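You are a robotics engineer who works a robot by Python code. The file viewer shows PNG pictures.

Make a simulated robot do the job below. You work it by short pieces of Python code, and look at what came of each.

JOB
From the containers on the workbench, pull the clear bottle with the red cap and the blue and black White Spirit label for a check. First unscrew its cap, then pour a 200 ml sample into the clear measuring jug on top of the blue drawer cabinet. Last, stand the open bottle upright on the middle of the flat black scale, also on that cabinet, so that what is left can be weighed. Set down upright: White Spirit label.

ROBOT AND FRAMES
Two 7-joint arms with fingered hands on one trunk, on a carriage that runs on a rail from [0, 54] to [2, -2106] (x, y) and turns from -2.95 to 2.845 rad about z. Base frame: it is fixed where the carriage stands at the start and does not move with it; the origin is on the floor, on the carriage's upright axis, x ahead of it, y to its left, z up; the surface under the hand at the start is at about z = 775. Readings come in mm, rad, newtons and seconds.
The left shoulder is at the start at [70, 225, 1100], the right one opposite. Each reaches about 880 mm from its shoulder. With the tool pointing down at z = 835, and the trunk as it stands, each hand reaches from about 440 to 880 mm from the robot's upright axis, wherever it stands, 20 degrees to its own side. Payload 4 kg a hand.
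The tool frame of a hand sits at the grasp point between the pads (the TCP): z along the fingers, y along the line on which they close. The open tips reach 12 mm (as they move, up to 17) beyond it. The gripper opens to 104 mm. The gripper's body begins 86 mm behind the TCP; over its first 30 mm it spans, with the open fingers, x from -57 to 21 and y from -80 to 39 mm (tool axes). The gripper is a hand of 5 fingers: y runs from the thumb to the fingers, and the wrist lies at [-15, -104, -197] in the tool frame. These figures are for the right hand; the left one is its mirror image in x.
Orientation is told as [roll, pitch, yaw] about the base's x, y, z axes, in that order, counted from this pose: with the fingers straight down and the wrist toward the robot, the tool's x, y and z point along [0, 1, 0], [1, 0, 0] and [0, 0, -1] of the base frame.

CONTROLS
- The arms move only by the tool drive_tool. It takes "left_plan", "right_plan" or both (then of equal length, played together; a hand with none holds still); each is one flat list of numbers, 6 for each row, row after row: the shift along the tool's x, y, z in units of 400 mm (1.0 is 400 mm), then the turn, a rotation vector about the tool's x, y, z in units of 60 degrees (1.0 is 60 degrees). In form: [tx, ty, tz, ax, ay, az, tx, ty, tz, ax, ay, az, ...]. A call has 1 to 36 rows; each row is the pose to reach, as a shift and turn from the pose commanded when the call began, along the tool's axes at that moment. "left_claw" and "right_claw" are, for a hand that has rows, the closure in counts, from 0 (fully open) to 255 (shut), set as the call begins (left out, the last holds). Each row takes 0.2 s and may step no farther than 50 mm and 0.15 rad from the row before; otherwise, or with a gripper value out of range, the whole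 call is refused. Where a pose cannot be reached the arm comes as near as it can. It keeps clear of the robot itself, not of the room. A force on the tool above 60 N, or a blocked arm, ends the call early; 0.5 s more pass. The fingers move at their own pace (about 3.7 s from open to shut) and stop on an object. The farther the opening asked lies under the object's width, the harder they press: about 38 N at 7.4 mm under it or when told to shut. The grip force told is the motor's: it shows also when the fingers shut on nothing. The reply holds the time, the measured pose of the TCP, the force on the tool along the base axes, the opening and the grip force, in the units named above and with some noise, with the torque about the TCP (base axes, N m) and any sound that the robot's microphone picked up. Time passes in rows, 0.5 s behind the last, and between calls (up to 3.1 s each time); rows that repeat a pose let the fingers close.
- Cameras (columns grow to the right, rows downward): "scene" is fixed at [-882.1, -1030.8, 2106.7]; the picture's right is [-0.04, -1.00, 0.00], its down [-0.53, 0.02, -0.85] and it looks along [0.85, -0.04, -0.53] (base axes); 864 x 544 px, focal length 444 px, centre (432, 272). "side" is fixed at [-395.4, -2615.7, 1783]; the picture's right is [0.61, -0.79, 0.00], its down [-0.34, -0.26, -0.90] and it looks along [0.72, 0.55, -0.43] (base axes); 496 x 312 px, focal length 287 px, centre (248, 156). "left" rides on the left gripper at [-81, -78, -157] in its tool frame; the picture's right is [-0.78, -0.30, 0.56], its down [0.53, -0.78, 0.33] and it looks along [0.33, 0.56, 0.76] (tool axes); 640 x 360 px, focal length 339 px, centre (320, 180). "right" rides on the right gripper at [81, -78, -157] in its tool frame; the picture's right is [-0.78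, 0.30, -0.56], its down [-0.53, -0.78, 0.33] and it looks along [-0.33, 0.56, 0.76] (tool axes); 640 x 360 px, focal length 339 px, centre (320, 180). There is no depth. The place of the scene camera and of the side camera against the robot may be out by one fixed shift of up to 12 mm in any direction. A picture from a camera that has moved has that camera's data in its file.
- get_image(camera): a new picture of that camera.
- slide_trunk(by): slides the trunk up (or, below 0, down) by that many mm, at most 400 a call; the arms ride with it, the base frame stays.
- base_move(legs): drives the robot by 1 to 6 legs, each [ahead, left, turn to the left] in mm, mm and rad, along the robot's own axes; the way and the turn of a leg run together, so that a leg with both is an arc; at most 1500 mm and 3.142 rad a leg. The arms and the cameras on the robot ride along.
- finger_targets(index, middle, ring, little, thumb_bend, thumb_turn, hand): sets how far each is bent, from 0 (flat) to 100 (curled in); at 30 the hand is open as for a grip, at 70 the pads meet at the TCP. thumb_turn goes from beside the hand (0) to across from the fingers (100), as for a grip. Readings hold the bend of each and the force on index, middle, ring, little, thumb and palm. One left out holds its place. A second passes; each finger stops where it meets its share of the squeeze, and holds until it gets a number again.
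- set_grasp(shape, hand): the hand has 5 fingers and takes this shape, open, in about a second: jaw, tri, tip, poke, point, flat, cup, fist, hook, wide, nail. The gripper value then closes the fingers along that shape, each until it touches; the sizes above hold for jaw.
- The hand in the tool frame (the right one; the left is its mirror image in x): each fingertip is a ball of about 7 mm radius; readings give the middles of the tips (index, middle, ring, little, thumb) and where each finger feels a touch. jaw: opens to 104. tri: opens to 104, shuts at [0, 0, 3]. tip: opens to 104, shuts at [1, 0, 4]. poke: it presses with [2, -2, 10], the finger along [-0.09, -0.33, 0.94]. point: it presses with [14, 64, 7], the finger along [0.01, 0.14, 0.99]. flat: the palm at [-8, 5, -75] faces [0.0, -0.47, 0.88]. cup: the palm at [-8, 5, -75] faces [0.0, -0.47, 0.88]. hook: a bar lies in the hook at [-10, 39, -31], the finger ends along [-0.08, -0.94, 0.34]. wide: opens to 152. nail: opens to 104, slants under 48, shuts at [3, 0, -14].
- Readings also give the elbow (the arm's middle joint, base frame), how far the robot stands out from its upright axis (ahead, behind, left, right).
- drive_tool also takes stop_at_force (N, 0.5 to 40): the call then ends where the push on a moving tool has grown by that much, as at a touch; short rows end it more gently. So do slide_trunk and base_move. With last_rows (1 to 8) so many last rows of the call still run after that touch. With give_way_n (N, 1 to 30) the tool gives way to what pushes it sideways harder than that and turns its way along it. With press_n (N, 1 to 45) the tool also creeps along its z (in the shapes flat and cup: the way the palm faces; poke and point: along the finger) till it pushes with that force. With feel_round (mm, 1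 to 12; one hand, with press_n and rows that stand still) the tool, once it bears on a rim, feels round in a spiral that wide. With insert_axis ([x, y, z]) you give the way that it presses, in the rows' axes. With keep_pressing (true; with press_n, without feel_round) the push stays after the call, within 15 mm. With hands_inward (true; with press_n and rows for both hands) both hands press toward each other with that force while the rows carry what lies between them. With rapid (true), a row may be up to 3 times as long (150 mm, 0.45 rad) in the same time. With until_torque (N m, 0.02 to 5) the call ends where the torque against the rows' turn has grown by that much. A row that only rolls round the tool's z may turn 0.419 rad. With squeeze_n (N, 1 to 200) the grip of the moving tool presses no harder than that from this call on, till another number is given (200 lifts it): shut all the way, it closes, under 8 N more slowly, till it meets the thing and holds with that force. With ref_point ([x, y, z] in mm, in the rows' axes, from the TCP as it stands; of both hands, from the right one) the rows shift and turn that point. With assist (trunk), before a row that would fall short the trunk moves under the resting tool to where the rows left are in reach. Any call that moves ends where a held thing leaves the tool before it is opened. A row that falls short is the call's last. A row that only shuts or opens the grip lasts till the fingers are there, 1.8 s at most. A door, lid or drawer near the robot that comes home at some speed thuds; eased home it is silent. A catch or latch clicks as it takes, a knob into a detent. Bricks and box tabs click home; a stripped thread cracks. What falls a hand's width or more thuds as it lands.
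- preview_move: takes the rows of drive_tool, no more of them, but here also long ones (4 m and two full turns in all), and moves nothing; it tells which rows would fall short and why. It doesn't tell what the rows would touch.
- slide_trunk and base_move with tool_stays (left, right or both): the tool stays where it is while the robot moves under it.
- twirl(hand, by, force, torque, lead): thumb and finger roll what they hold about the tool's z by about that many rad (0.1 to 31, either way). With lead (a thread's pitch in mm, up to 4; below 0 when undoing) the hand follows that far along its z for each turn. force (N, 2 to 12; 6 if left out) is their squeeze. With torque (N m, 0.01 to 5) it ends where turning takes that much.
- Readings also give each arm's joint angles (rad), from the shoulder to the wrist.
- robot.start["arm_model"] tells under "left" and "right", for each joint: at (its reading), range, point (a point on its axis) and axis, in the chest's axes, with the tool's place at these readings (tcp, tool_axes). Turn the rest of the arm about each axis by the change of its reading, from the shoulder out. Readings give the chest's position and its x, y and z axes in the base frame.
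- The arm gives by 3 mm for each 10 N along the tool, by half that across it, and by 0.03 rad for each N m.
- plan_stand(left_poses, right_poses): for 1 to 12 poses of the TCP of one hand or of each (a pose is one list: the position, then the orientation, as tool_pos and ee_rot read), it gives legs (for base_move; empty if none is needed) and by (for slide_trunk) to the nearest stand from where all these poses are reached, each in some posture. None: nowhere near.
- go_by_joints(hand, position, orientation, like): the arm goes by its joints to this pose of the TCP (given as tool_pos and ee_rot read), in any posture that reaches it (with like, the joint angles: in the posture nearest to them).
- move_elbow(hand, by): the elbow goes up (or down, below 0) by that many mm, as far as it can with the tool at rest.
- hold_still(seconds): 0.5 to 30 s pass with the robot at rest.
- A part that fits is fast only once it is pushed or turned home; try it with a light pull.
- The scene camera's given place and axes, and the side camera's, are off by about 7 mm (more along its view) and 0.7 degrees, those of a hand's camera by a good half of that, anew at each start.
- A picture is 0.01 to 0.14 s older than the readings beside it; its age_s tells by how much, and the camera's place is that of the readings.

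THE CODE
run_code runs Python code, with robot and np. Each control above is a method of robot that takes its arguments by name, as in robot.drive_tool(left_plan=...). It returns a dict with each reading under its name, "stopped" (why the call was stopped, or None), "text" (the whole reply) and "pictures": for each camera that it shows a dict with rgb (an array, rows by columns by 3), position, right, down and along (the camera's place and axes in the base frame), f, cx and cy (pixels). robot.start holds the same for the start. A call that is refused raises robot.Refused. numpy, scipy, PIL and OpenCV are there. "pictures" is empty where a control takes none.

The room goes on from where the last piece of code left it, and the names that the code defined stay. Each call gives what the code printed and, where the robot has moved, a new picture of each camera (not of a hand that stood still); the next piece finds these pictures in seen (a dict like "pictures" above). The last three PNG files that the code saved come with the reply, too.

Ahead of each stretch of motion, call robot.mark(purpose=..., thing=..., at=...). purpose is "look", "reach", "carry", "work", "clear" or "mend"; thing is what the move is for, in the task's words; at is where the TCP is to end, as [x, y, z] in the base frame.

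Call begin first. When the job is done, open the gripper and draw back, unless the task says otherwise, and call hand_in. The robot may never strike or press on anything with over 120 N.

Request:
begin()

```text
The code runs in /workdir/runs/start0.
time: 0.0
left_tool_pos: [600.2, 58.5, 1148.3]
left_ee_rot: [0.001, 0.001, 0.0]
left_ft_force: [0.3, -0.1, 0.0]
left_torque: [0.01, -0.03, -0.02]
left_opening: 103.5
left_finger_force: 0.1
left_shape: jaw
left_bend: [30.0, 30.0, 30.0, 30.0, 30.0, 97.0]
left_finger forces: [0.0, 0.0, 0.0, 0.0, 0.0, 0.0]
left_fingertips: [[-6.0, 57.4, 3.0], [11.2, 59.2, 4.1], [28.0, 60.0, 0.0], [43.0, 57.5, -19.0], [0.3, -59.0, 2.0]]
left_joint angles: [1.597, 0.22, -0.799, 1.482, 0.836, -2.011, 0.846]
left_elbow: [404.9, 283.8, 1121.2]
right_tool_pos: [385.9, -426.4, 1142.8]
right_ee_rot: [-0.001, -0.001, 0.001]
right_ft_force: [0.7, 0.7, 0.4]
right_torque: [0.01, 0.05, 0.0]
right_opening: 103.8
right_finger_force: 0.1
right_shape: jaw
right_bend: [30.0, 30.0, 30.0, 30.0, 30.0, 97.0]
right_finger forces: [0.0, 0.0, 0.0, 0.0, 0.0, 0.0]
right_fingertips: [[6.2, 57.2, 3.9], [-10.4, 58.7, 4.0], [-27.7, 58.4, 0.4], [-43.4, 56.8, -19.7], [-0.2, -58.9, 2.3]]
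right_joint angles: [0.377, 1.595, 0.454, 2.012, 1.674, -1.728, 0.459]
right_elbow: [79.6, -566.6, 1121.9]
trunk travel left (down, up): [-595.0, 345.0]
robot x, y, heading: [0.5, 2.4, 0.001]
stands out: [676.0, 228.0, 362.0, 2326.0]
chest position: [-0.3, 0.1, 1100.7]
chest axes: [[1.0, 0.0, 0.0], [0.0, 1.0, 0.0], [0.0, 0.0, 1.0]]
at 0 s; pictures: scene, right, left, side
```

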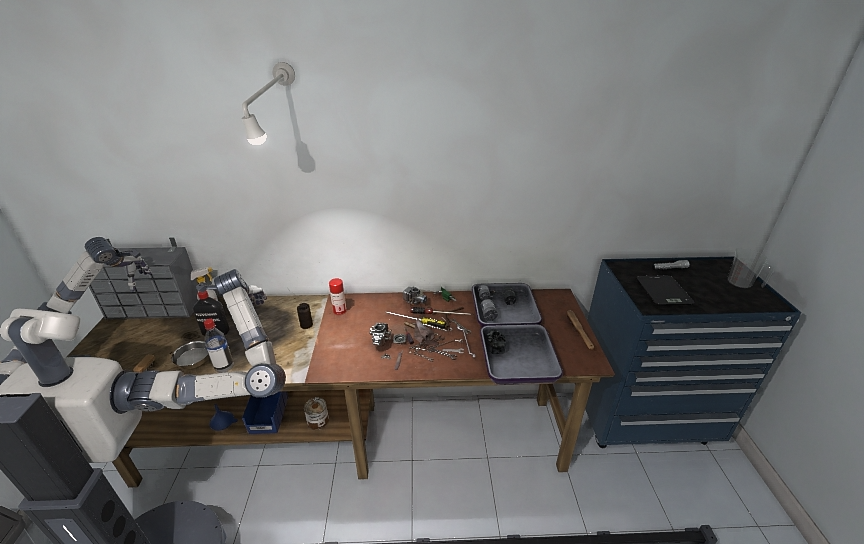

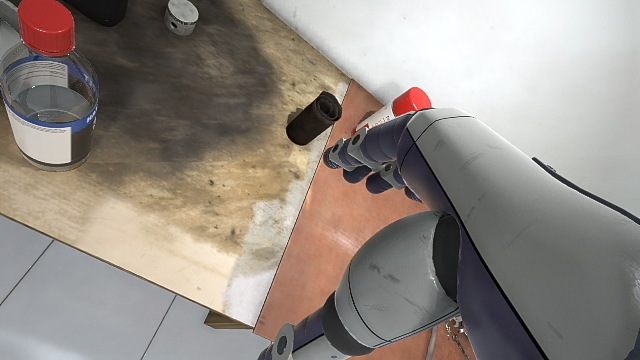

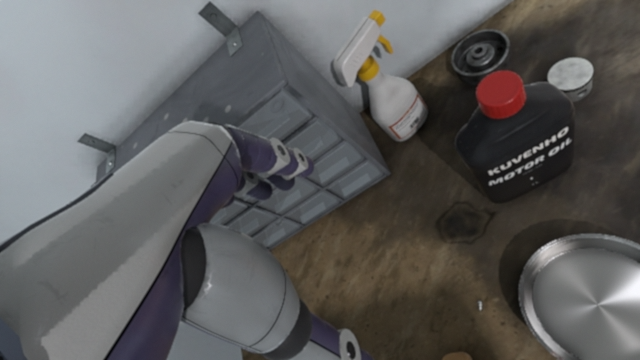

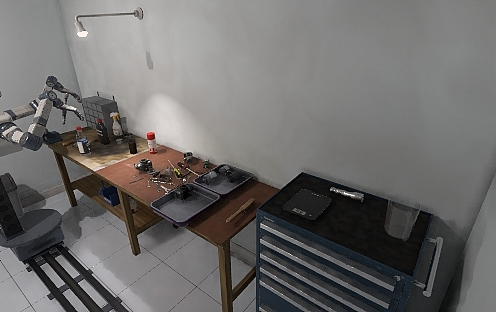

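```python
import numpy as np, json
from PIL import Image
print(robot.start.keys())
print(robot.start['arm_model'])
for k,p in robot.start['pictures'].items():
    print(k,{a:(b if a!='rgb' else b.shape) for a,b in p.items()})
def crop(p,box,s,name):
    im=Image.fromarray(p['rgb'] if isinstance(p,dict) else p).crop(box)
    im=im.resize((int(im.width*s),int(im.height*s)),Image.BICUBIC); im.save(name)
P0=robot.start['pictures']
crop(P0['scene'],(150,250,350,400),6,'a.png')
crop(P0['scene'],(590,230,820,350),5,'b.png')
crop(P0['right'],(0,0,200,200),5,'c.png')
print([m for m in dir(robot) if not m.startswith('_')])
```

```text
dict_keys(['stopped', 'text', 'time', 'left_tool_pos', 'left_ee_rot', 'left_ft_force', 'left_torque', 'left_opening', 'left_finger_force', 'left_shape', 'left_bend', 'left_finger forces', 'left_fingertips', 'left_joint angles', 'left_elbow', 'right_tool_pos', 'right_ee_rot', 'right_ft_force', 'right_torque', 'right_opening', 'right_finger_force', 'right_shape', 'right_bend', 'right_finger forces', 'right_fingertips', 'right_joint angles', 'right_elbow', 'trunk travel left (down, up)', 'robot x, y, heading', 'stands out', 'chest position', 'chest axes', 'pictures', 'arm_model'])
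{'left': {'at': [1.59645, 0.21939, -0.79901, 1.48196, 0.83566, -2.0101, 0.84596], 'range': [[-1.15192, 2.96706], [-0.40143, 2.56563], [-2.56563, 2.56563], [0.03491, 2.51327], [-2.86234, 2.86234], [-2.00713, 2.00713], [-3.00197, 3.00197]], 'point': [[70.0, 155.0, 0.0], [70.0, 225.0, 0.0], [169.5, 247.2, 2.6], [404.5, 285.0, 22.6], [446.6, 221.2, 93.6], [495.3, 73.8, 246.0], [528.4, 73.8, 202.1]], 'axis': [[0.0, -1.0, 0.0], [-0.0257, 0.0, 0.9997], [-0.9757, -0.2176, -0.0251], [0.1701, -0.6807, -0.7126], [-0.2239, 0.6775, -0.7006], [-0.5978, -0.6633, -0.4503], [-0.6015, -0.0003, 0.7989]], 'slides': [False, False, False, False, False, False, False], 'tcp': [599.7, 58.8, 48.7], 'tool_axes': [[-0.0004, 1.0, 0.0001], [1.0, 0.0004, -0.0004], [-0.0004, 0.0001, -1.0]]}, 'right': {'at': [0.37734, 1.59593, 0.45413, 2.01306, 1.67342, -1.7277, 0.45937], 'range': [[-1.15192, 2.96706], [-0.40143, 2.56563], [-2.56563, 2.56563], [0.03491, 2.51327], [-2.86234, 2.86234], [-2.00713, 2.00713], [-3.00197, 3.00197]], 'point': [[70.0, -155.0, 0.0], [70.0, -225.0, 0.0], [69.0, -327.0, 2.4], [80.3, -564.7, 22.7], [148.7, -537.8, 96.8], [282.1, -442.5, 239.9], [315.2, -442.5, 196.0]], 'axis': [[0.0, -1.0, 0.0], [-0.9297, 0.0, -0.3684], [-0.0093, -0.9997, 0.0234], [-0.7388, 0.0226, 0.6736], [0.613, 0.4379, 0.6577], [0.3543, -0.8963, 0.2666], [0.6017, 0.0003, -0.7987]], 'slides': [False, False, False, False, False, False, False], 'tcp': [386.5, -427.5, 42.7], 'tool_axes': [[-0.0002, 1.0, 0.0002], [1.0, 0.0002, -0.0001], [-0.0001, 0.0002, -1.0]]}}
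scene {'position': array([ -882.1, -1030.8,  2106.7]), 'right': array([-0.0421, -0.9991,  0.    ]), 'down': array([-0.5297,  0.0223, -0.8479]), 'along': array([ 0.8471, -0.0357, -0.5302]), 'f': 443.7, 'cx': 432.0, 'cy': 272.0, 'age_s': 0.042, 'rgb': (544, 864, 3)}
right {'position': array([ 307.7, -346.2, 1298.8]), 'right': array([ 0.2961, -0.7757,  0.5573]), 'down': array([-0.777 , -0.535 , -0.3317]), 'along': array([ 0.5555, -0.3349, -0.7612]), 'f': 339.2, 'cx': 320.0, 'cy': 180.0, 'age_s': 0.042, 'rgb': (360, 640, 3)}
left {'position': array([ 522.3,  -23.4, 1304.9]), 'right': array([-0.296 , -0.7755, -0.5576]), 'down': array([-0.7769,  0.5351, -0.3318]), 'along': array([ 0.5557,  0.335 , -0.7609]), 'f': 339.2, 'cx': 320.0, 'cy': 180.0, 'age_s': 0.052, 'rgb': (360, 640, 3)}
side {'position': array([ -395.4, -2615.7,  1783. ]), 'right': array([ 0.6098, -0.7926,  0.    ]), 'down': array([-0.3398, -0.2614, -0.9034]), 'along': array([ 0.716 ,  0.5509, -0.4287]), 'f': 287.4, 'cx': 248.0, 'cy': 156.0, 'age_s': 0.031, 'rgb': (312, 496, 3)}
['Refused', 'start']
at 0 s; pictures: a.png, b.png, c.png
```

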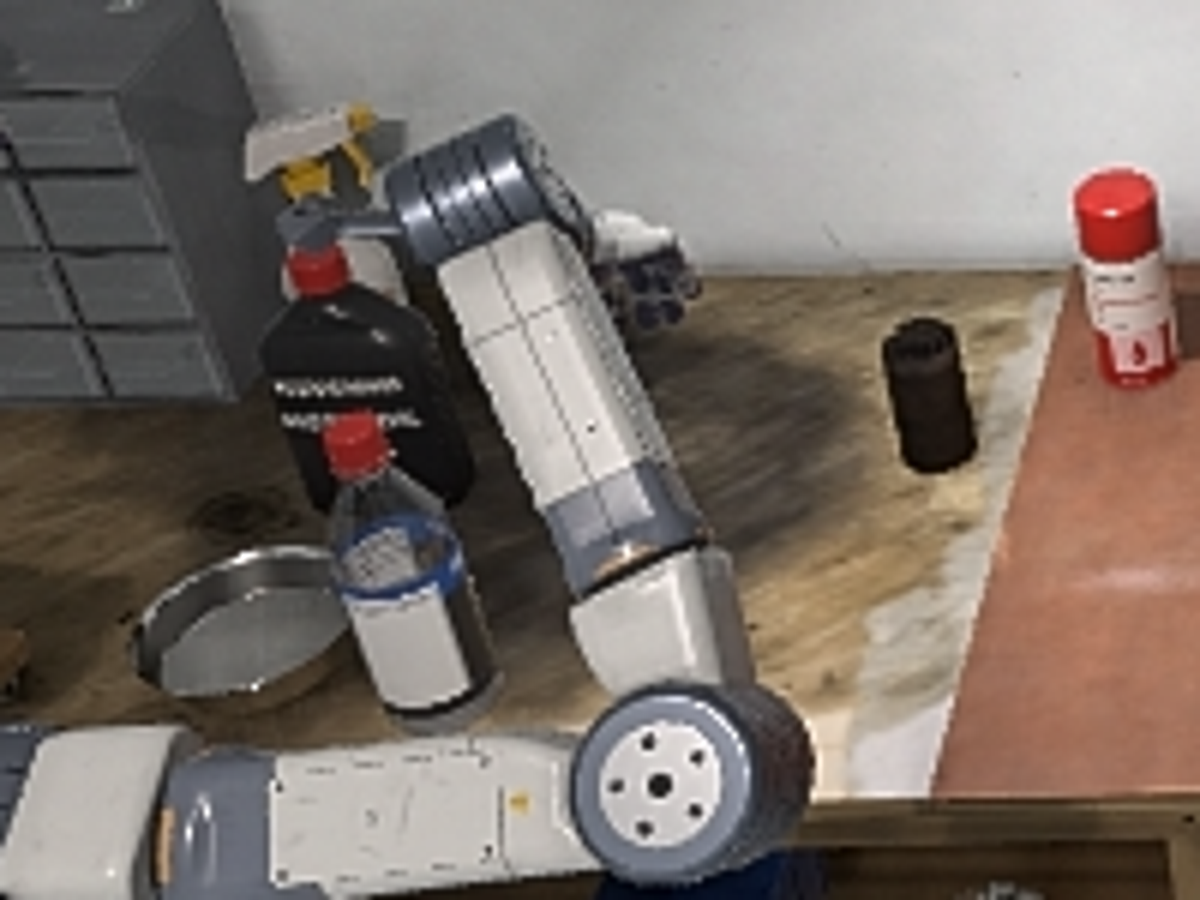

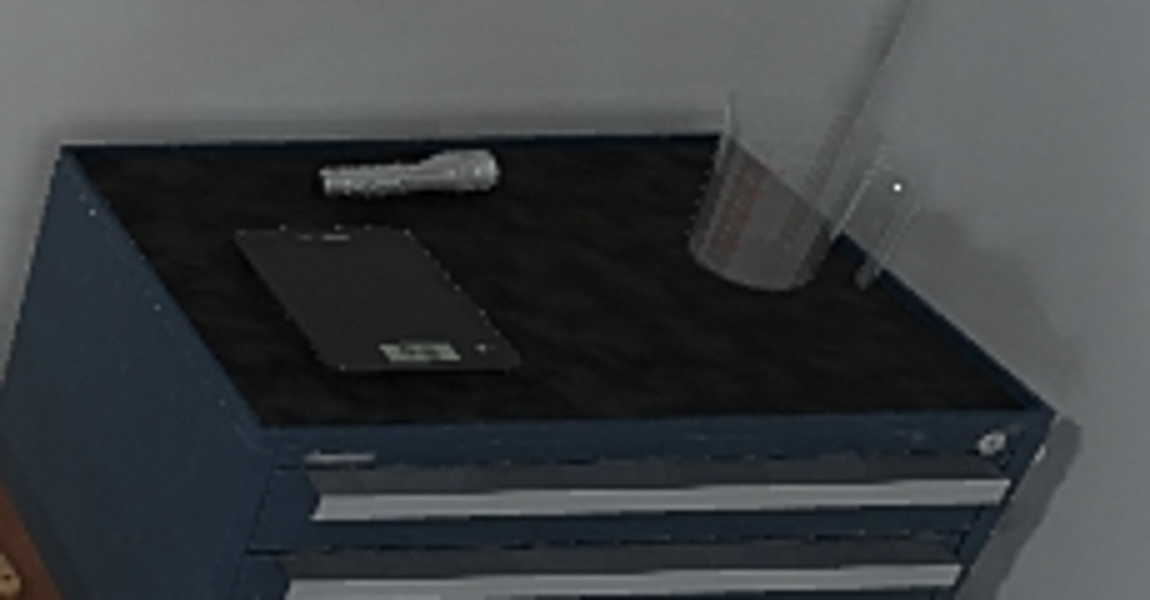

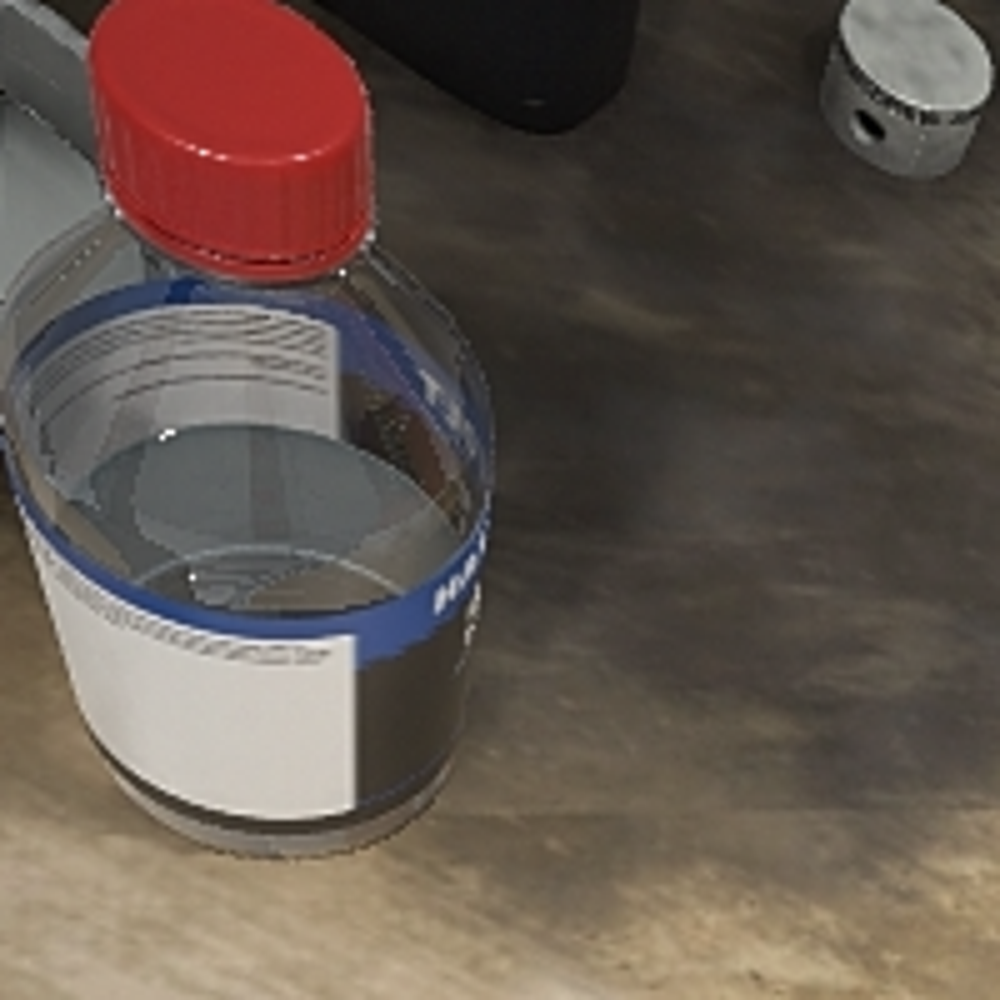

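```python
import cv2
from scipy.spatial.transform import Rotation as Rot
from scipy.optimize import least_squares
def pic(cam,n=1):
    ims=[]
    for i in range(n):
        r=robot.get_image(camera=cam); p=r['pictures'][cam]; ims.append(p['rgb'].astype(float))
    p=dict(p); p['f32']=np.mean(ims,0); p['rgb']=np.clip(p['f32']+.5,0,255).astype(np.uint8); p['r']=r
    return p
def ray(p,u,v):
    d=np.array(p['along'])+np.array(p['right'])*(u-p['cx'])/p['f']+np.array(p['down'])*(v-p['cy'])/p['f']
    return np.array(p['position'],float),d/np.linalg.norm(d)
def onz(p,u,v,z):
    o,d=ray(p,u,v); return o+d*(z-o[2])/d[2]
def proj(p,X):
    d=np.asarray(X,float)-p['position']; a=d@p['along']
    return np.stack([p['cx']+p['f']*(d@p['right'])/a,p['cy']+p['f']*(d@p['down'])/a],-1)
def tri(*obs):
    A=np.zeros((3,3));b=np.zeros(3);rs=[]
    for p,u,v in obs:
        o,d=ray(p,u,v);M=np.eye(3)-np.outer(d,d);A+=M;b+=M@o;rs.append((o,M))
    X=np.linalg.solve(A,b); return X,[round(float(np.linalg.norm(M@(X-o))),1) for o,M in rs]
def zoom(p,box,s,name,gain=1.0,gamma=1.0,pts=None,grid=None):
    a=p['f32'] if 'f32' in p else p['rgb'].astype(float)
    a=np.clip((a/255*gain),0,1)**gamma*255
    x0,y0,x1,y1=box
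    im=cv2.resize(a[y0:y1,x0:x1].astype(np.float32),None,fx=s,fy=s,interpolation=cv2.INTER_CUBIC)
    im=np.clip(im,0,255).astype(np.uint8).copy()
    if pts is not None:
        for u,v in np.asarray(pts).reshape(-1,2):
            if np.isfinite(u) and abs(u)<5000 and abs(v)<5000: cv2.circle(im,(int((u-x0)*s),int((v-y0)*s)),1,(0,255,0),-1)
    Image.fromarray(im).save(name)
np.set_printoptions(precision=3,suppress=True,linewidth=160)
S0=pic('scene',6);D0=pic('side',6);R0=pic('right',3);L0=pic('left',3)
print(S0['r']['text'])
zoom(D0,(50,100,170,170),10,'a.png',gamma=.8)
zoom(D0,(250,160,460,300),6,'b.png',gamma=.6)
zoom(S0,(700,230,810,320),10,'c.png',gamma=.6)
```

```text
taken
at 0 s; pictures: a.png, b.png, c.png
```

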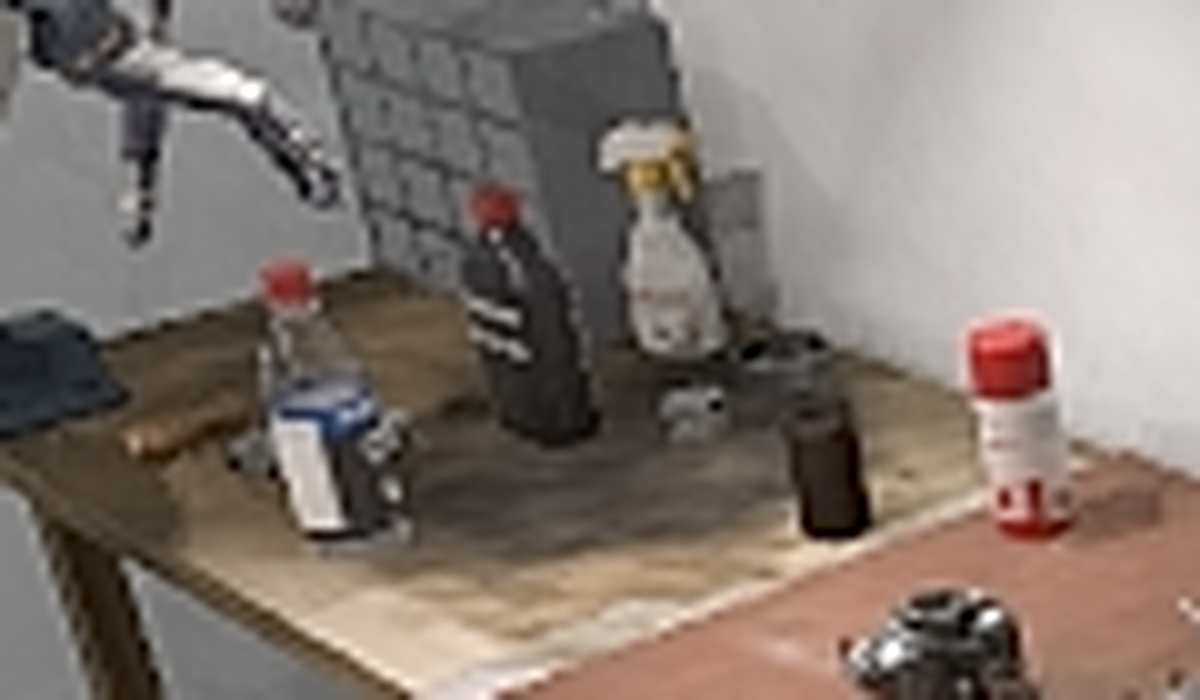

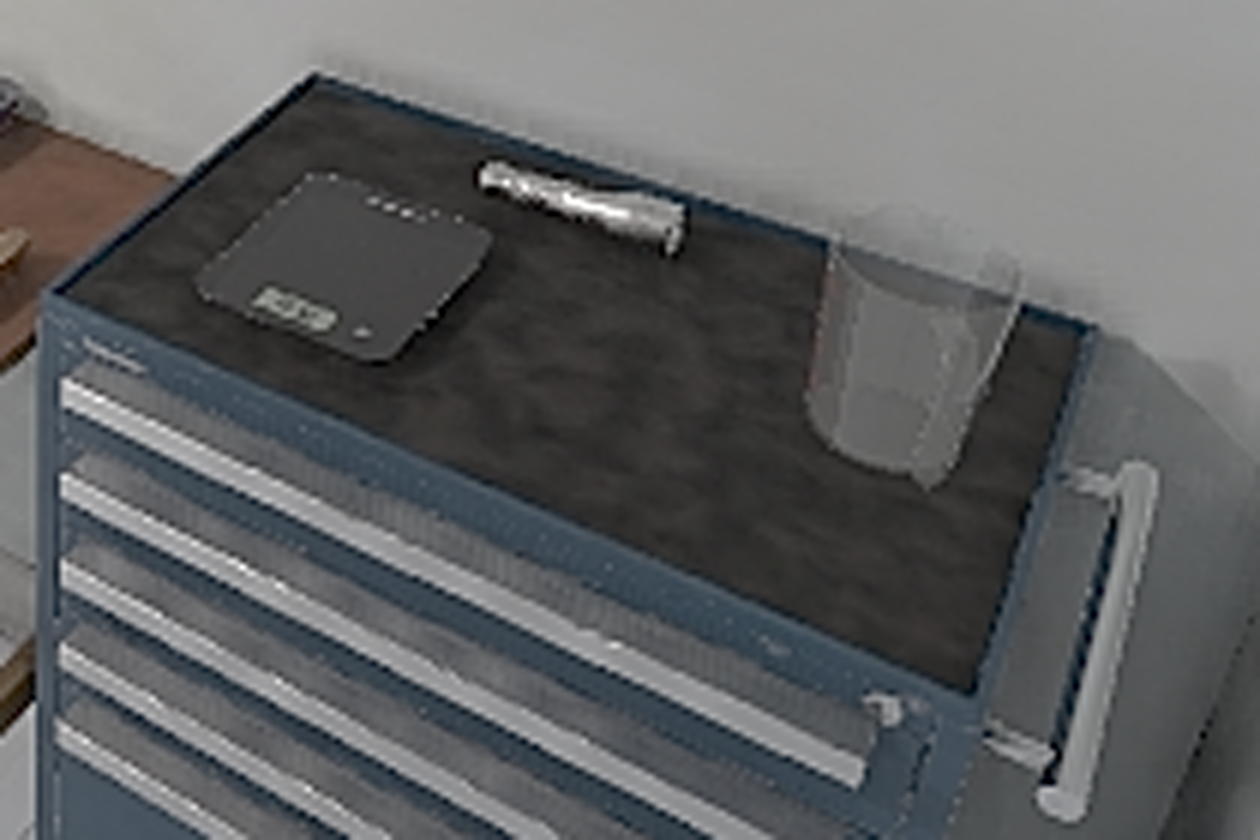

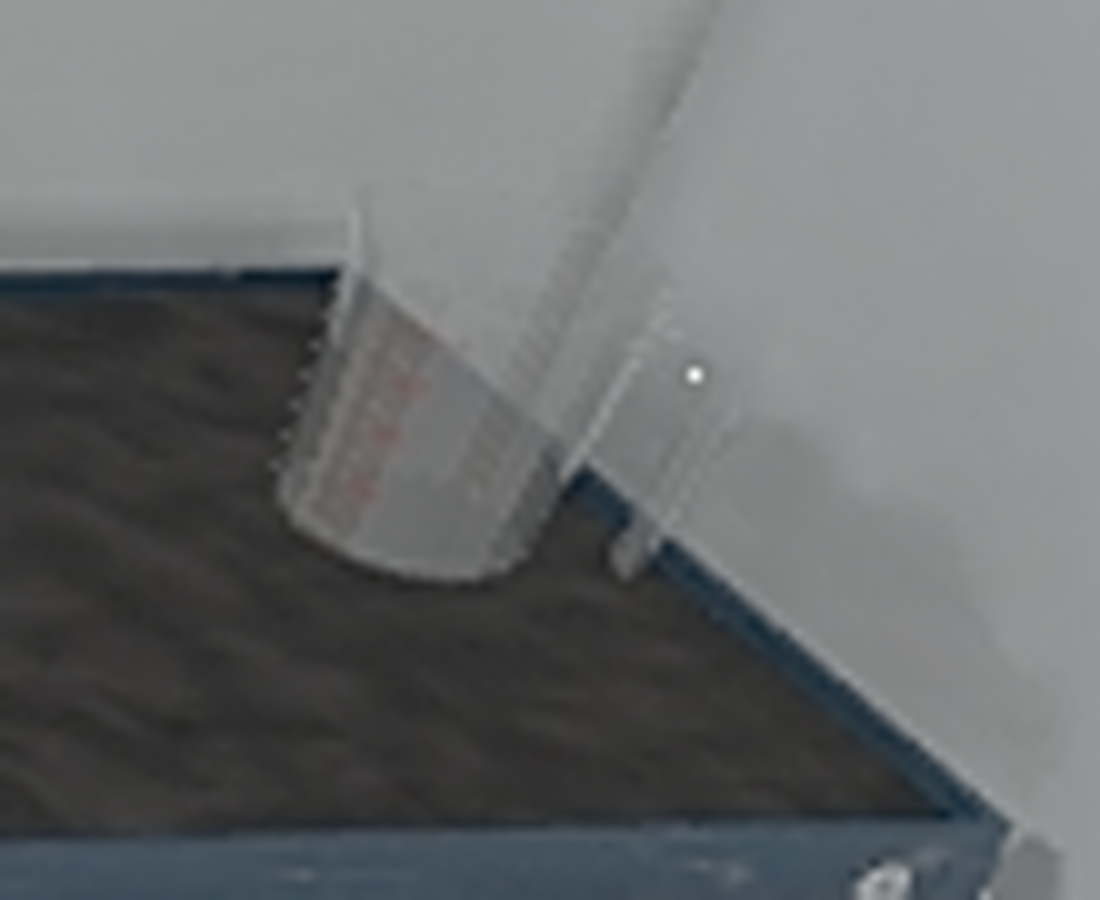

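```python
print('cap',tri((R0,46,14),(S0,209.2,321.7),(D0,78.7,127)), tri((R0,46,14),(S0,209.2,321.7)),tri((S0,209.2,321.7),(D0,78.7,127)))
print('oilcap',tri((L0,500,88),(S0,202.7,293.3),(D0,99.5,119.5)))
print('piston',tri((L0,570,73),(R0,183,10)))
for n,a,b in [('BL',(602.6,259.2),(302.7,172)),('FL',(641,316.4),(257.2,209.5)),('FR',(800.8,312.4),(414.2,278.3)),('BR',(735,257),(433.3,214.2)),
  ('scale BL',(590+232/5,230+233/5),(250+315/6,160+168/6)),('scale BR',(590+408/5,230+226/5),(250+500/6,160+228/6)),('scale FR',(590+525/5,230+366/5),(250+385/6,160+368/6)),('scale FL',(590+332/5,230+371/5),(250+188/6,160+290/6)),
  ('jug base',(740.5,281),(250+885/6,160+415/6)),('jug top',(751,255.5),(250+928/6,160+257/6)),('torch',(590+495/5,230+170/5),(250+680/6,160+228/6)),('spraycan',(336,282),(150.8,133.8))]:
    print(n,tri((S0,*a),(D0,*b)))
print('bottle base',onz(R0,55,145,775),onz(S0,223.5,364,775))
print('pan',onz(S0,173,358,815),onz(S0,191,354,815),onz(L0,600,305,778),onz(L0,520,290,815),onz(L0,590,235,815))
print('bench edge',onz(R0,0,213,775),onz(R0,254,327,775),onz(S0,305,383,775),onz(R0,352,79,775),onz(S0,328,294,775))
print('oil base',onz(R0,110,26,775),onz(L0,495,202,775))
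print('filter',onz(R0,300,132,775),onz(S0,306,325,775))
zoom(S0,(0,220,360,500),3.5,'a.png',gamma=.8)
zoom(L0,(0,0,640,360),2,'b.png',gamma=.8)
zoom(R0,(0,0,640,360),2,'c.png',gamma=.8)
```

```text
cap (array([ 508.104, -207.676, 1013.46 ]), [16.2, 18.8, 8.8]) (array([ 463.415, -237.441, 1067.055]), [12.9, 12.9]) (array([ 507.514, -222.477, 1018.498]), [11.3, 11.3])
oilcap (array([ 730.288, -100.43 ,  995.076]), [11.7, 17.2, 6.9])
piston (array([ 782.673, -204.564,  827.308]), [0.4, 0.4])
BL (array([  987.794, -1962.202,   978.651]), [9.0, 9.0])
FL (array([  536.248, -1958.572,   968.205]), [9.3, 9.3])
FR (array([  530.98 , -2634.021,   975.607]), [5.9, 5.9])
BR (array([  978.776, -2632.989,   982.86 ]), [6.7, 6.7])
scale BL (array([  809.898, -2053.524,   988.46 ]), [7.6, 7.6])
scale BR (array([  813.006, -2221.288,   991.099]), [6.4, 6.4])
scale FR (array([  604.011, -2220.984,   979.967]), [8.0, 8.0])
scale FL (array([  602.535, -2052.341,   978.829]), [9.7, 9.7])
jug base (array([  769.154, -2527.227,   979.77 ]), [5.8, 5.8])
jug top (array([  772.264, -2526.384,  1113.135]), [6.3, 6.3])
torch (array([  889.073, -2342.198,  1001.669]), [7.8, 7.8])
spraycan (array([ 863.782, -655.216,  955.373]), [12.9, 12.9])
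bottle base [ 489.912 -199.15   775.   ] [ 545.877 -203.85   775.   ]
pan [548.083  -4.527 815.   ] [569.767 -69.703 815.   ] [532.129 -65.742 778.   ] [575.178  -2.419 815.   ] [597.861 -99.51  815.   ]
bench edge [ 387.336 -209.279  775.   ] [ 390.998 -561.13   775.   ] [ 421.466 -571.811  775.   ] [1007.517 -559.873  775.   ] [1051.084 -566.327  775.   ]
oil base [ 705.058 -133.402  775.   ] [696.903 -38.449 775.   ]
filter [ 762.003 -495.852  775.   ] [ 796.086 -502.146  775.   ]
at 0 s; pictures: a.png, b.png, c.png
```

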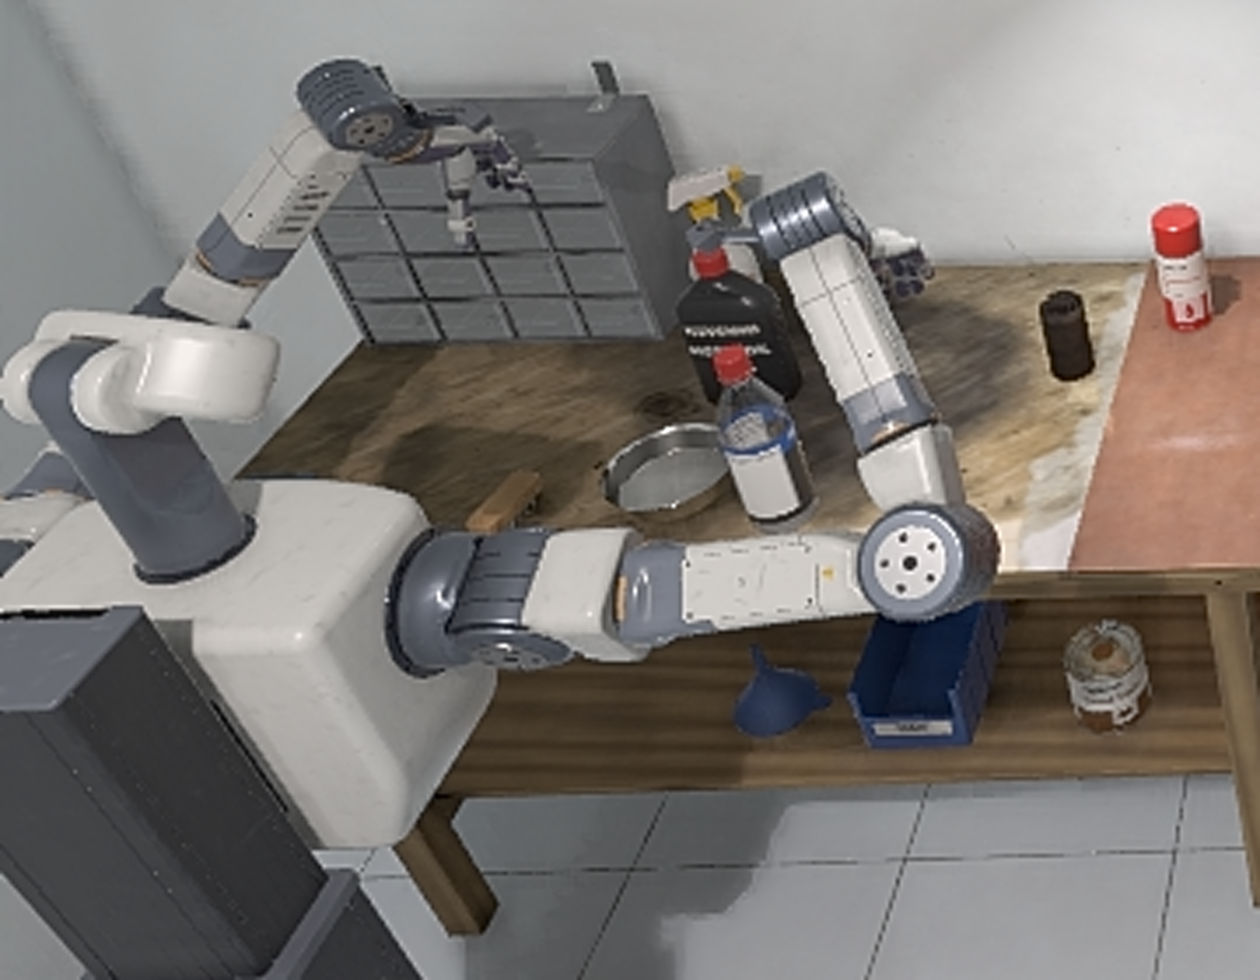

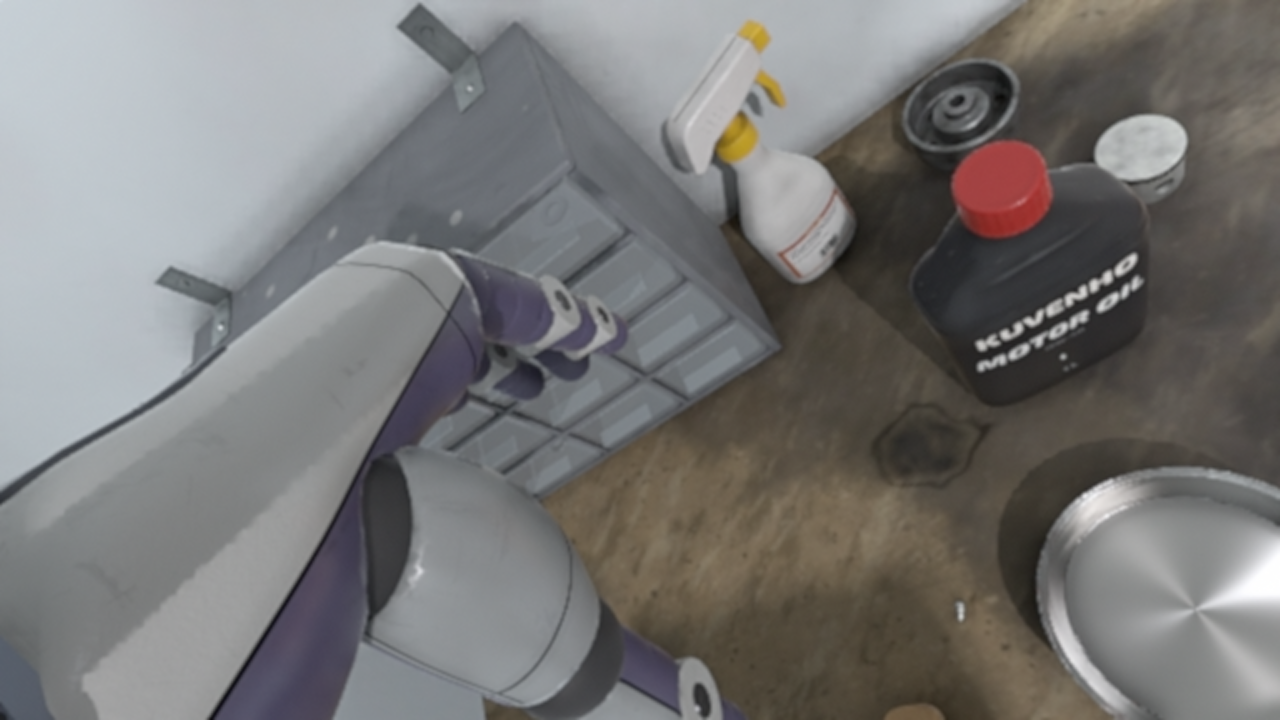

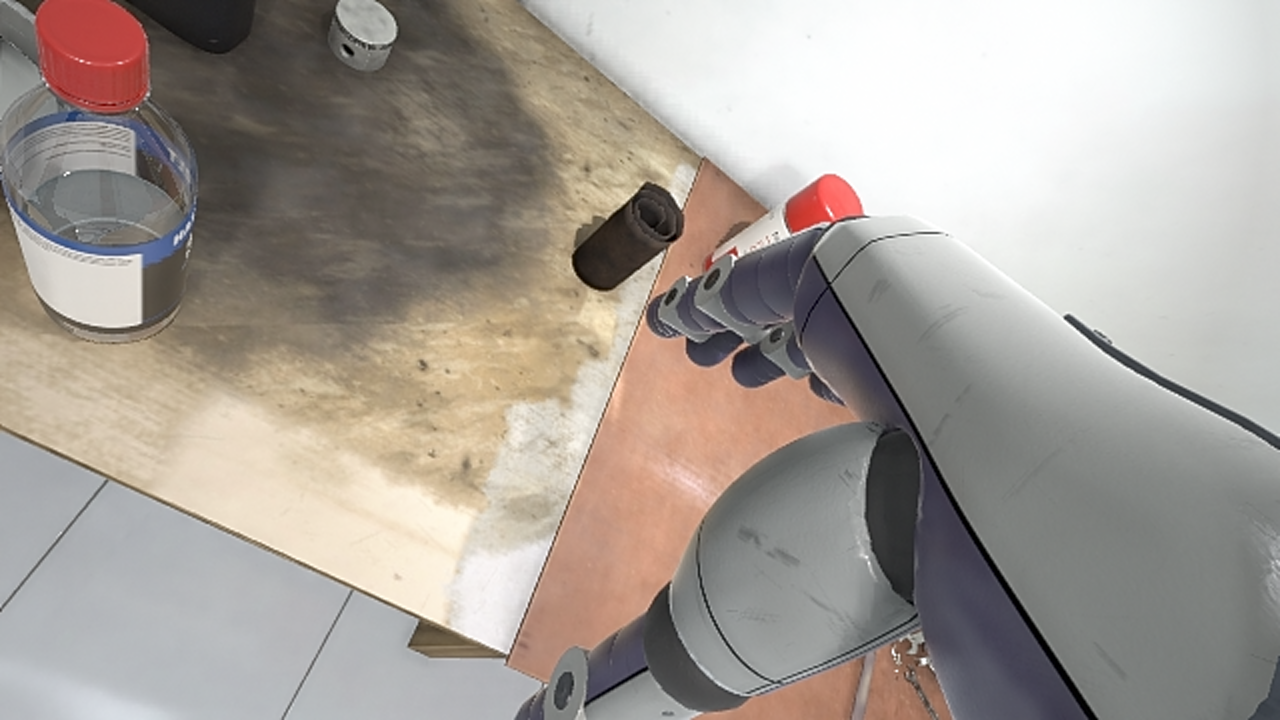

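```python
zoom(R0,(0,0,120,180),7,'a.png',gamma=.8)
zoom(S0,(80,230,260,380),7,'b.png',gamma=.7)
zoom(S0,(280,265,400,400),8,'c.png',gamma=.9)
def onx(p,u,v,x):
    o,d=ray(p,u,v); return o+d*(x-o[0])/d[0]
print('wall corner',onx(S0,757,258,1045),onx(S0,850,60,1045),onz(S0,737,440,0),onz(S0,820,540,0))
```

```text
wall corner [ 1045.    -2808.089   941.971] [ 1045.    -2825.352  1879.428] [  646.361 -2797.939     0.   ] [  108.937 -2841.54      0.   ]
at 0 s; pictures: a.png, b.png, c.png
```

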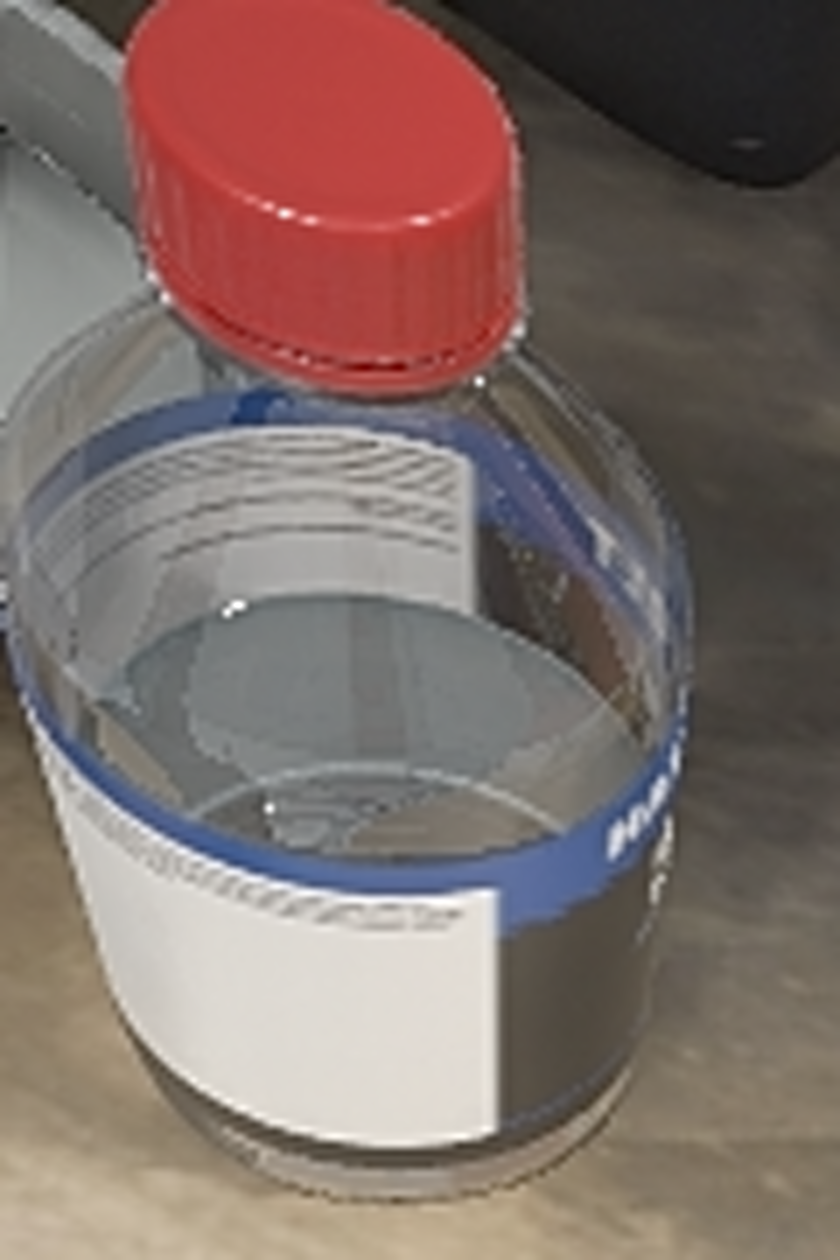

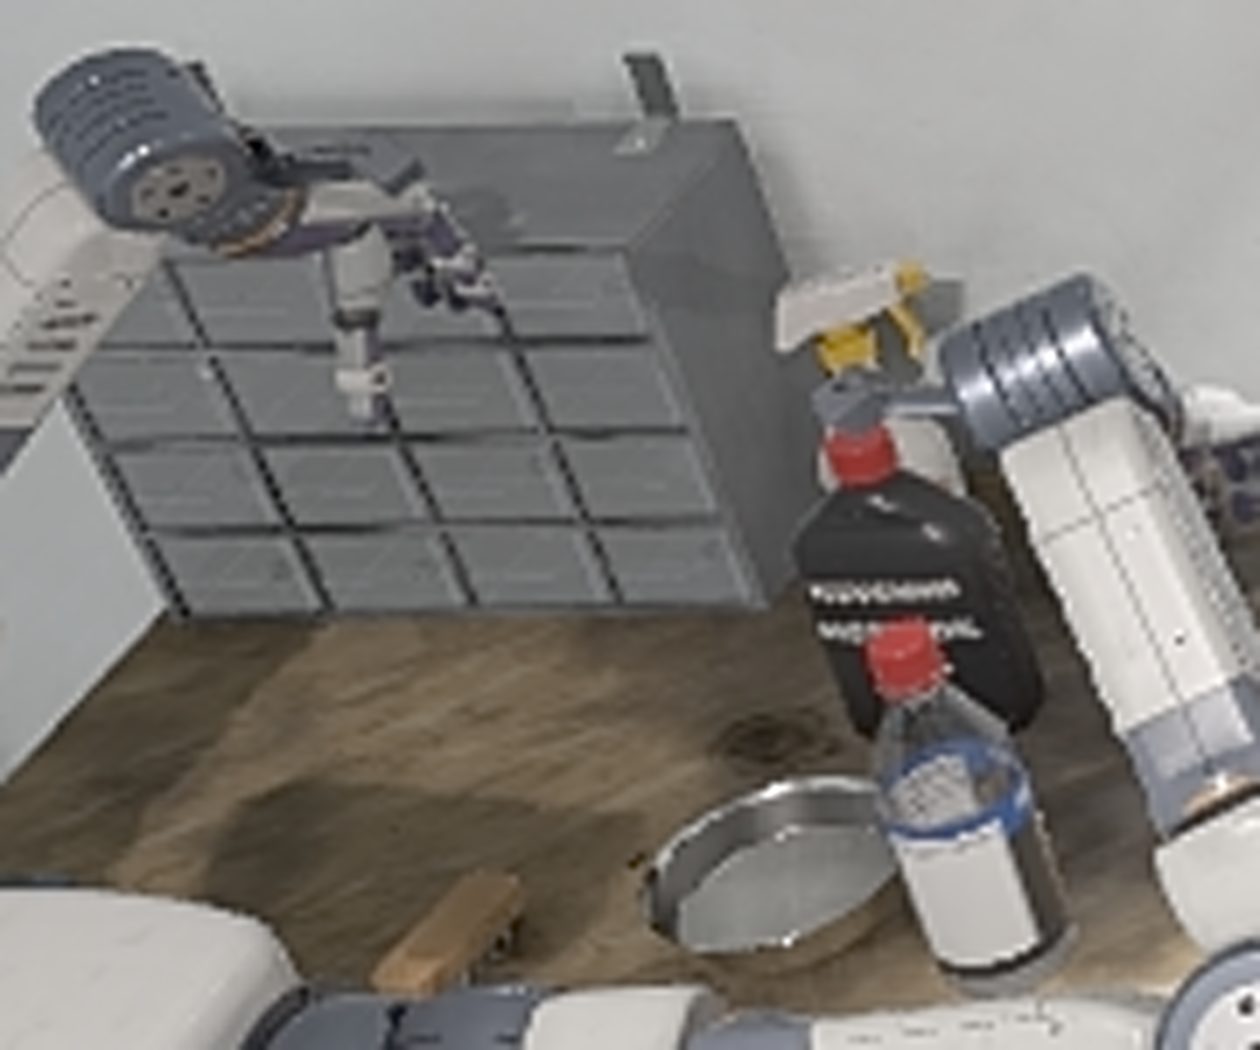

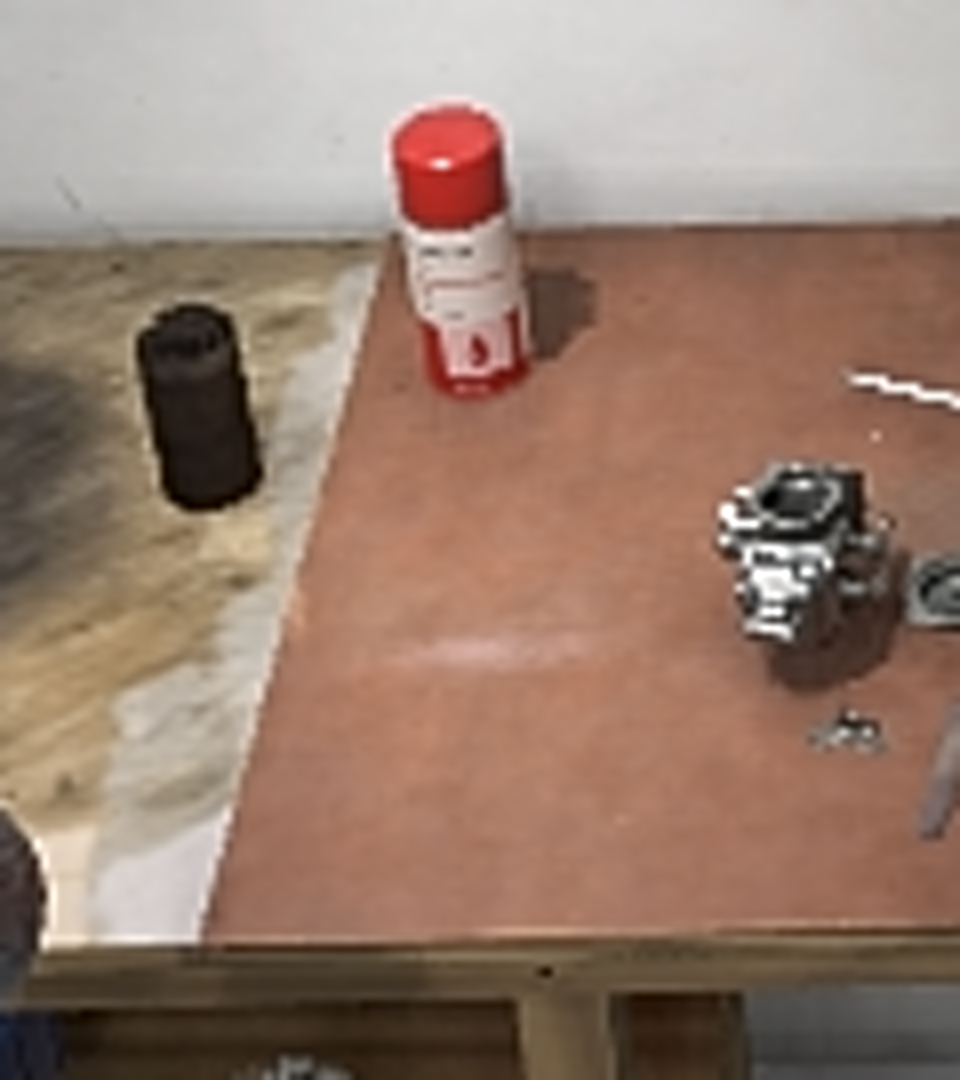

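```python
cams={'S':S0,'D':D0,'R':R0,'L':L0}
obs={
'cap':{'R':(46,14.3),'S':(208.9,321.6),'D':(78.7,127)},
'oil':{'L':(499.5,87.5),'S':(202.6,292.9),'D':(99.3,119.3)},
'pis':{'L':(570.5,73.5),'R':(183,10),'D':(119.2,139.5)},
'd1':{'L':(390.5,174),'S':(189.3,316.9)},
'd2':{'L':(287,83.5),'S':(169.6,264.7),'D':(101,105.5)},
'd3':{'L':(258,11),'S':(185,247.1),'D':(116.3,101.8)},
'j1':{'R':(351.5,79.5),'S':(328.5,294.7)},
'j2':{'R':(254.5,328),'S':(305.2,383.1)},
'roll':{'R':(327,105),'S':(303.4,307.1),'D':(131.7,141.3)},
'can':{'S':(335.8,282),'D':(150.8,133.5)},
'thR':{'D':(63.8,123.8)},'thL':{'S':(132.2,289.3)},
'BL':{'S':(602.6,259.2),'D':(302.7,172)},'FL':{'S':(641,316.4),'D':(257.2,209.5)},'FR':{'S':(800.8,312.4),'D':(414.2,278.3)},'BR':{'S':(735,256.7),'D':(433.3,214.2)},
'elb':{'S':(260,380.8)},'wr':{'S':(105.6,256.9)}}
names=list(obs)
def adj(p,x):
    q=dict(p);Rm=Rot.from_rotvec(x[3:6]).as_matrix();q['position']=p['position']+x[:3]
    for k in('right','down','along'):q[k]=Rm@p[k]
    return q
X0={}
for n in names:
    if len(obs[n])>1:X0[n]=tri(*[(cams[c],*uv) for c,uv in obs[n].items()])[0]
X0['thR']=np.array([385.9-58.9,-426.6,1140.5]);X0['thL']=np.array([600.2-59,58.8,1146.3])
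el=np.array([80.3,-564.7,1122.7]);ea=np.array([-0.7388,0.0226,0.6736]);wr=np.array([495.3,73.8,1346.5]);wa=np.array([-0.5978,-0.6633,-0.4503])
X0['elb']=el+55*ea;X0['wr']=wr+45*wa
def res(x):
    cs={c:adj(cams[c],x[6*i:6*i+6]) for i,c in enumerate('SDRL')}
    X={n:x[26+3*i:29+3*i] for i,n in enumerate(names)};r=[]
    for n in names:
        for c,uv in obs[n].items(): r+=list((proj(cs[c],X[n])-uv)/0.6)
    for i,(a,b) in enumerate([(9,.009),(9,.009),(3,.005),(3,.005)]):
        r+=list(x[6*i:6*i+3]/a)+list(x[6*i+3:6*i+6]/b)
    for n in('thR','thL'): r+=list((X[n]-X0[n])/3)
    r+=list(np.cross(X['elb']-el,ea)/2)+list(np.cross(X['wr']-wr,wa)/2)+[((X['elb']-el)@ea-55)/10,((X['wr']-wr)@wa-45)/10]
    for n in('d1','j1','j2'): r.append((X[n][2]-x[24])/1)
    r.append((x[24]-775)/5)
    for n in('BL','FL','FR','BR'): r.append((X[n][2]-x[25])/1)
    return np.array(r)
x0=np.r_[np.zeros(24),775,975,np.concatenate([X0[n] for n in names])]
s=least_squares(res,x0,x_scale='jac',loss='soft_l1');print(s.cost,len(s.fun),np.abs(s.fun).max());print(s.x[:24].reshape(4,6),s.x[24:26])
for i,n in enumerate(names):print(n,s.x[26+3*i:29+3*i])
CX={c:s.x[6*i:6*i+6] for i,c in enumerate('SDRL')}
Sa,Da,Ra,La=[adj(cams[c],CX[c]) for c in 'SDRL']
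def fitcirc(p,uv,z):
    Q=np.array([onz(p,u,v,z)[:2] for u,v in uv]);A=np.c_[2*Q,np.ones(len(Q))];k=np.linalg.lstsq(A,(Q**2).sum(1),rcond=None)[0]
    r=np.sqrt(k[2]+k[:2]@k[:2]);return k[:2],round(r,1),round(np.std(np.linalg.norm(Q-k[:2],axis=1)),2)
capuv=np.array([(127,70),(150,15),(420,12),(480,65),(513,140),(490,197),(420,220),(310,218),(250,200),(170,145)])/7
labtop=np.array([(30,500),(100,440),(200,398),(280,390),(660,760),(570,832),(480,855),(400,862),(300,850),(180,812),(80,742),(20,660)])/7
liq=np.array([(105,690),(150,640),(230,603),(330,593),(430,604),(520,640),(590,690),(640,755)])/7
bot=np.array([(160,1090),(230,1160),(310,1192),(400,1202),(490,1190),(570,1150),(630,1075)])/7
for n,uv,zs in(('cap',capuv,(990,1000,1010)),('label top',labtop,(880,890,900,910)),('liq',liq,(830,840,850)),('bot',bot,(775,780))):
    for z in zs: print(n,z,fitcirc(Ra,uv,z))
panuv=np.array([(1038,590),(1055,525),(1100,485),(1170,467),(1240,477),(1278,495),(1055,655),(1105,715)])/2
for z in(805,815,825,835):print('pan',z,fitcirc(La,panuv,z),fitcirc(Sa,np.array([(645,900),(680,835),(740,795),(820,775),(870,780),(665,935),(720,953),(790,942),(860,910)])/7+[80,230],z))
print(onz(La,598,305,778))
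```

```text
9.012867511739106 122 1.8708770772194547
[[ 1.689  4.372  3.969  0.002  0.013  0.005]
 [ 2.284  2.523  3.7    0.006  0.007  0.003]
 [ 1.056 -5.613 -2.624 -0.     0.003 -0.004]
 [ 1.31   0.525  0.792  0.001 -0.002 -0.   ]] [780.002 960.07 ]
cap [ 491.805 -207.12  1019.515]
oil [ 717.362  -92.628 1000.729]
pis [ 792.286 -209.392  813.819]
d1 [831.937  76.781 780.021]
d2 [ 832.738   76.158 1072.083]
d3 [ 989.209   75.168 1076.41 ]
j1 [ 990.437 -563.33   780.128]
j2 [ 387.415 -565.143  780.001]
roll [ 756.497 -496.429  880.43 ]
can [ 851.426 -639.074  951.072]
thR [ 326.118 -426.464 1140.012]
thL [ 540.337   60.034 1146.365]
BL [  988.93  -1947.034   960.264]
FL [  531.716 -1943.542   959.863]
FR [  533.288 -2623.981   959.874]
BR [  986.916 -2622.602   960.278]
elb [  40.753 -563.781 1158.105]
wr [ 472.173   48.666 1329.402]
cap 990 (array([ 512.031, -191.844]), np.float64(18.4), np.float64(0.35))
cap 1000 (array([ 505.392, -197.069]), np.float64(17.8), np.float64(0.34))
cap 1010 (array([ 498.752, -202.293]), np.float64(17.2), np.float64(0.32))
label top 880 (array([ 507.012, -195.746]), np.float64(42.0), np.float64(0.29))
label top 890 (array([ 502.248, -199.496]), np.float64(41.0), np.float64(0.28))
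label top 900 (array([ 497.484, -203.246]), np.float64(40.0), np.float64(0.27))
label top 910 (array([ 492.72 , -206.996]), np.float64(39.0), np.float64(0.27))
liq 830 (array([ 504.076, -197.32 ]), np.float64(39.3), np.float64(0.28))
liq 840 (array([ 499.886, -200.634]), np.float64(38.4), np.float64(0.28))
liq 850 (array([ 495.696, -203.948]), np.float64(37.6), np.float64(0.27))
bot 775 (array([ 489.95 , -208.169]), np.float64(37.5), np.float64(0.2))
bot 780 (array([ 488.212, -209.547]), np.float64(37.2), np.float64(0.2))
pan 805 (array([535.516, -61.988]), np.float64(77.1), np.float64(0.97)) (array([552.981, -58.737]), np.float64(77.2), np.float64(1.34))
pan 815 (array([535.278, -61.207]), np.float64(75.5), np.float64(0.95)) (array([542.003, -66.149]), np.float64(76.6), np.float64(1.33))
pan 825 (array([535.04 , -60.426]), np.float64(74.0), np.float64(0.93)) (array([531.025, -73.56 ]), np.float64(76.0), np.float64(1.32))
pan 835 (array([534.803, -59.645]), np.float64(72.5), np.float64(0.91)) (array([520.047, -80.971]), np.float64(75.4), np.float64(1.31))
[535.287 -63.059 778.   ]
at 0 s; pictures: none, as the robot has not moved
```

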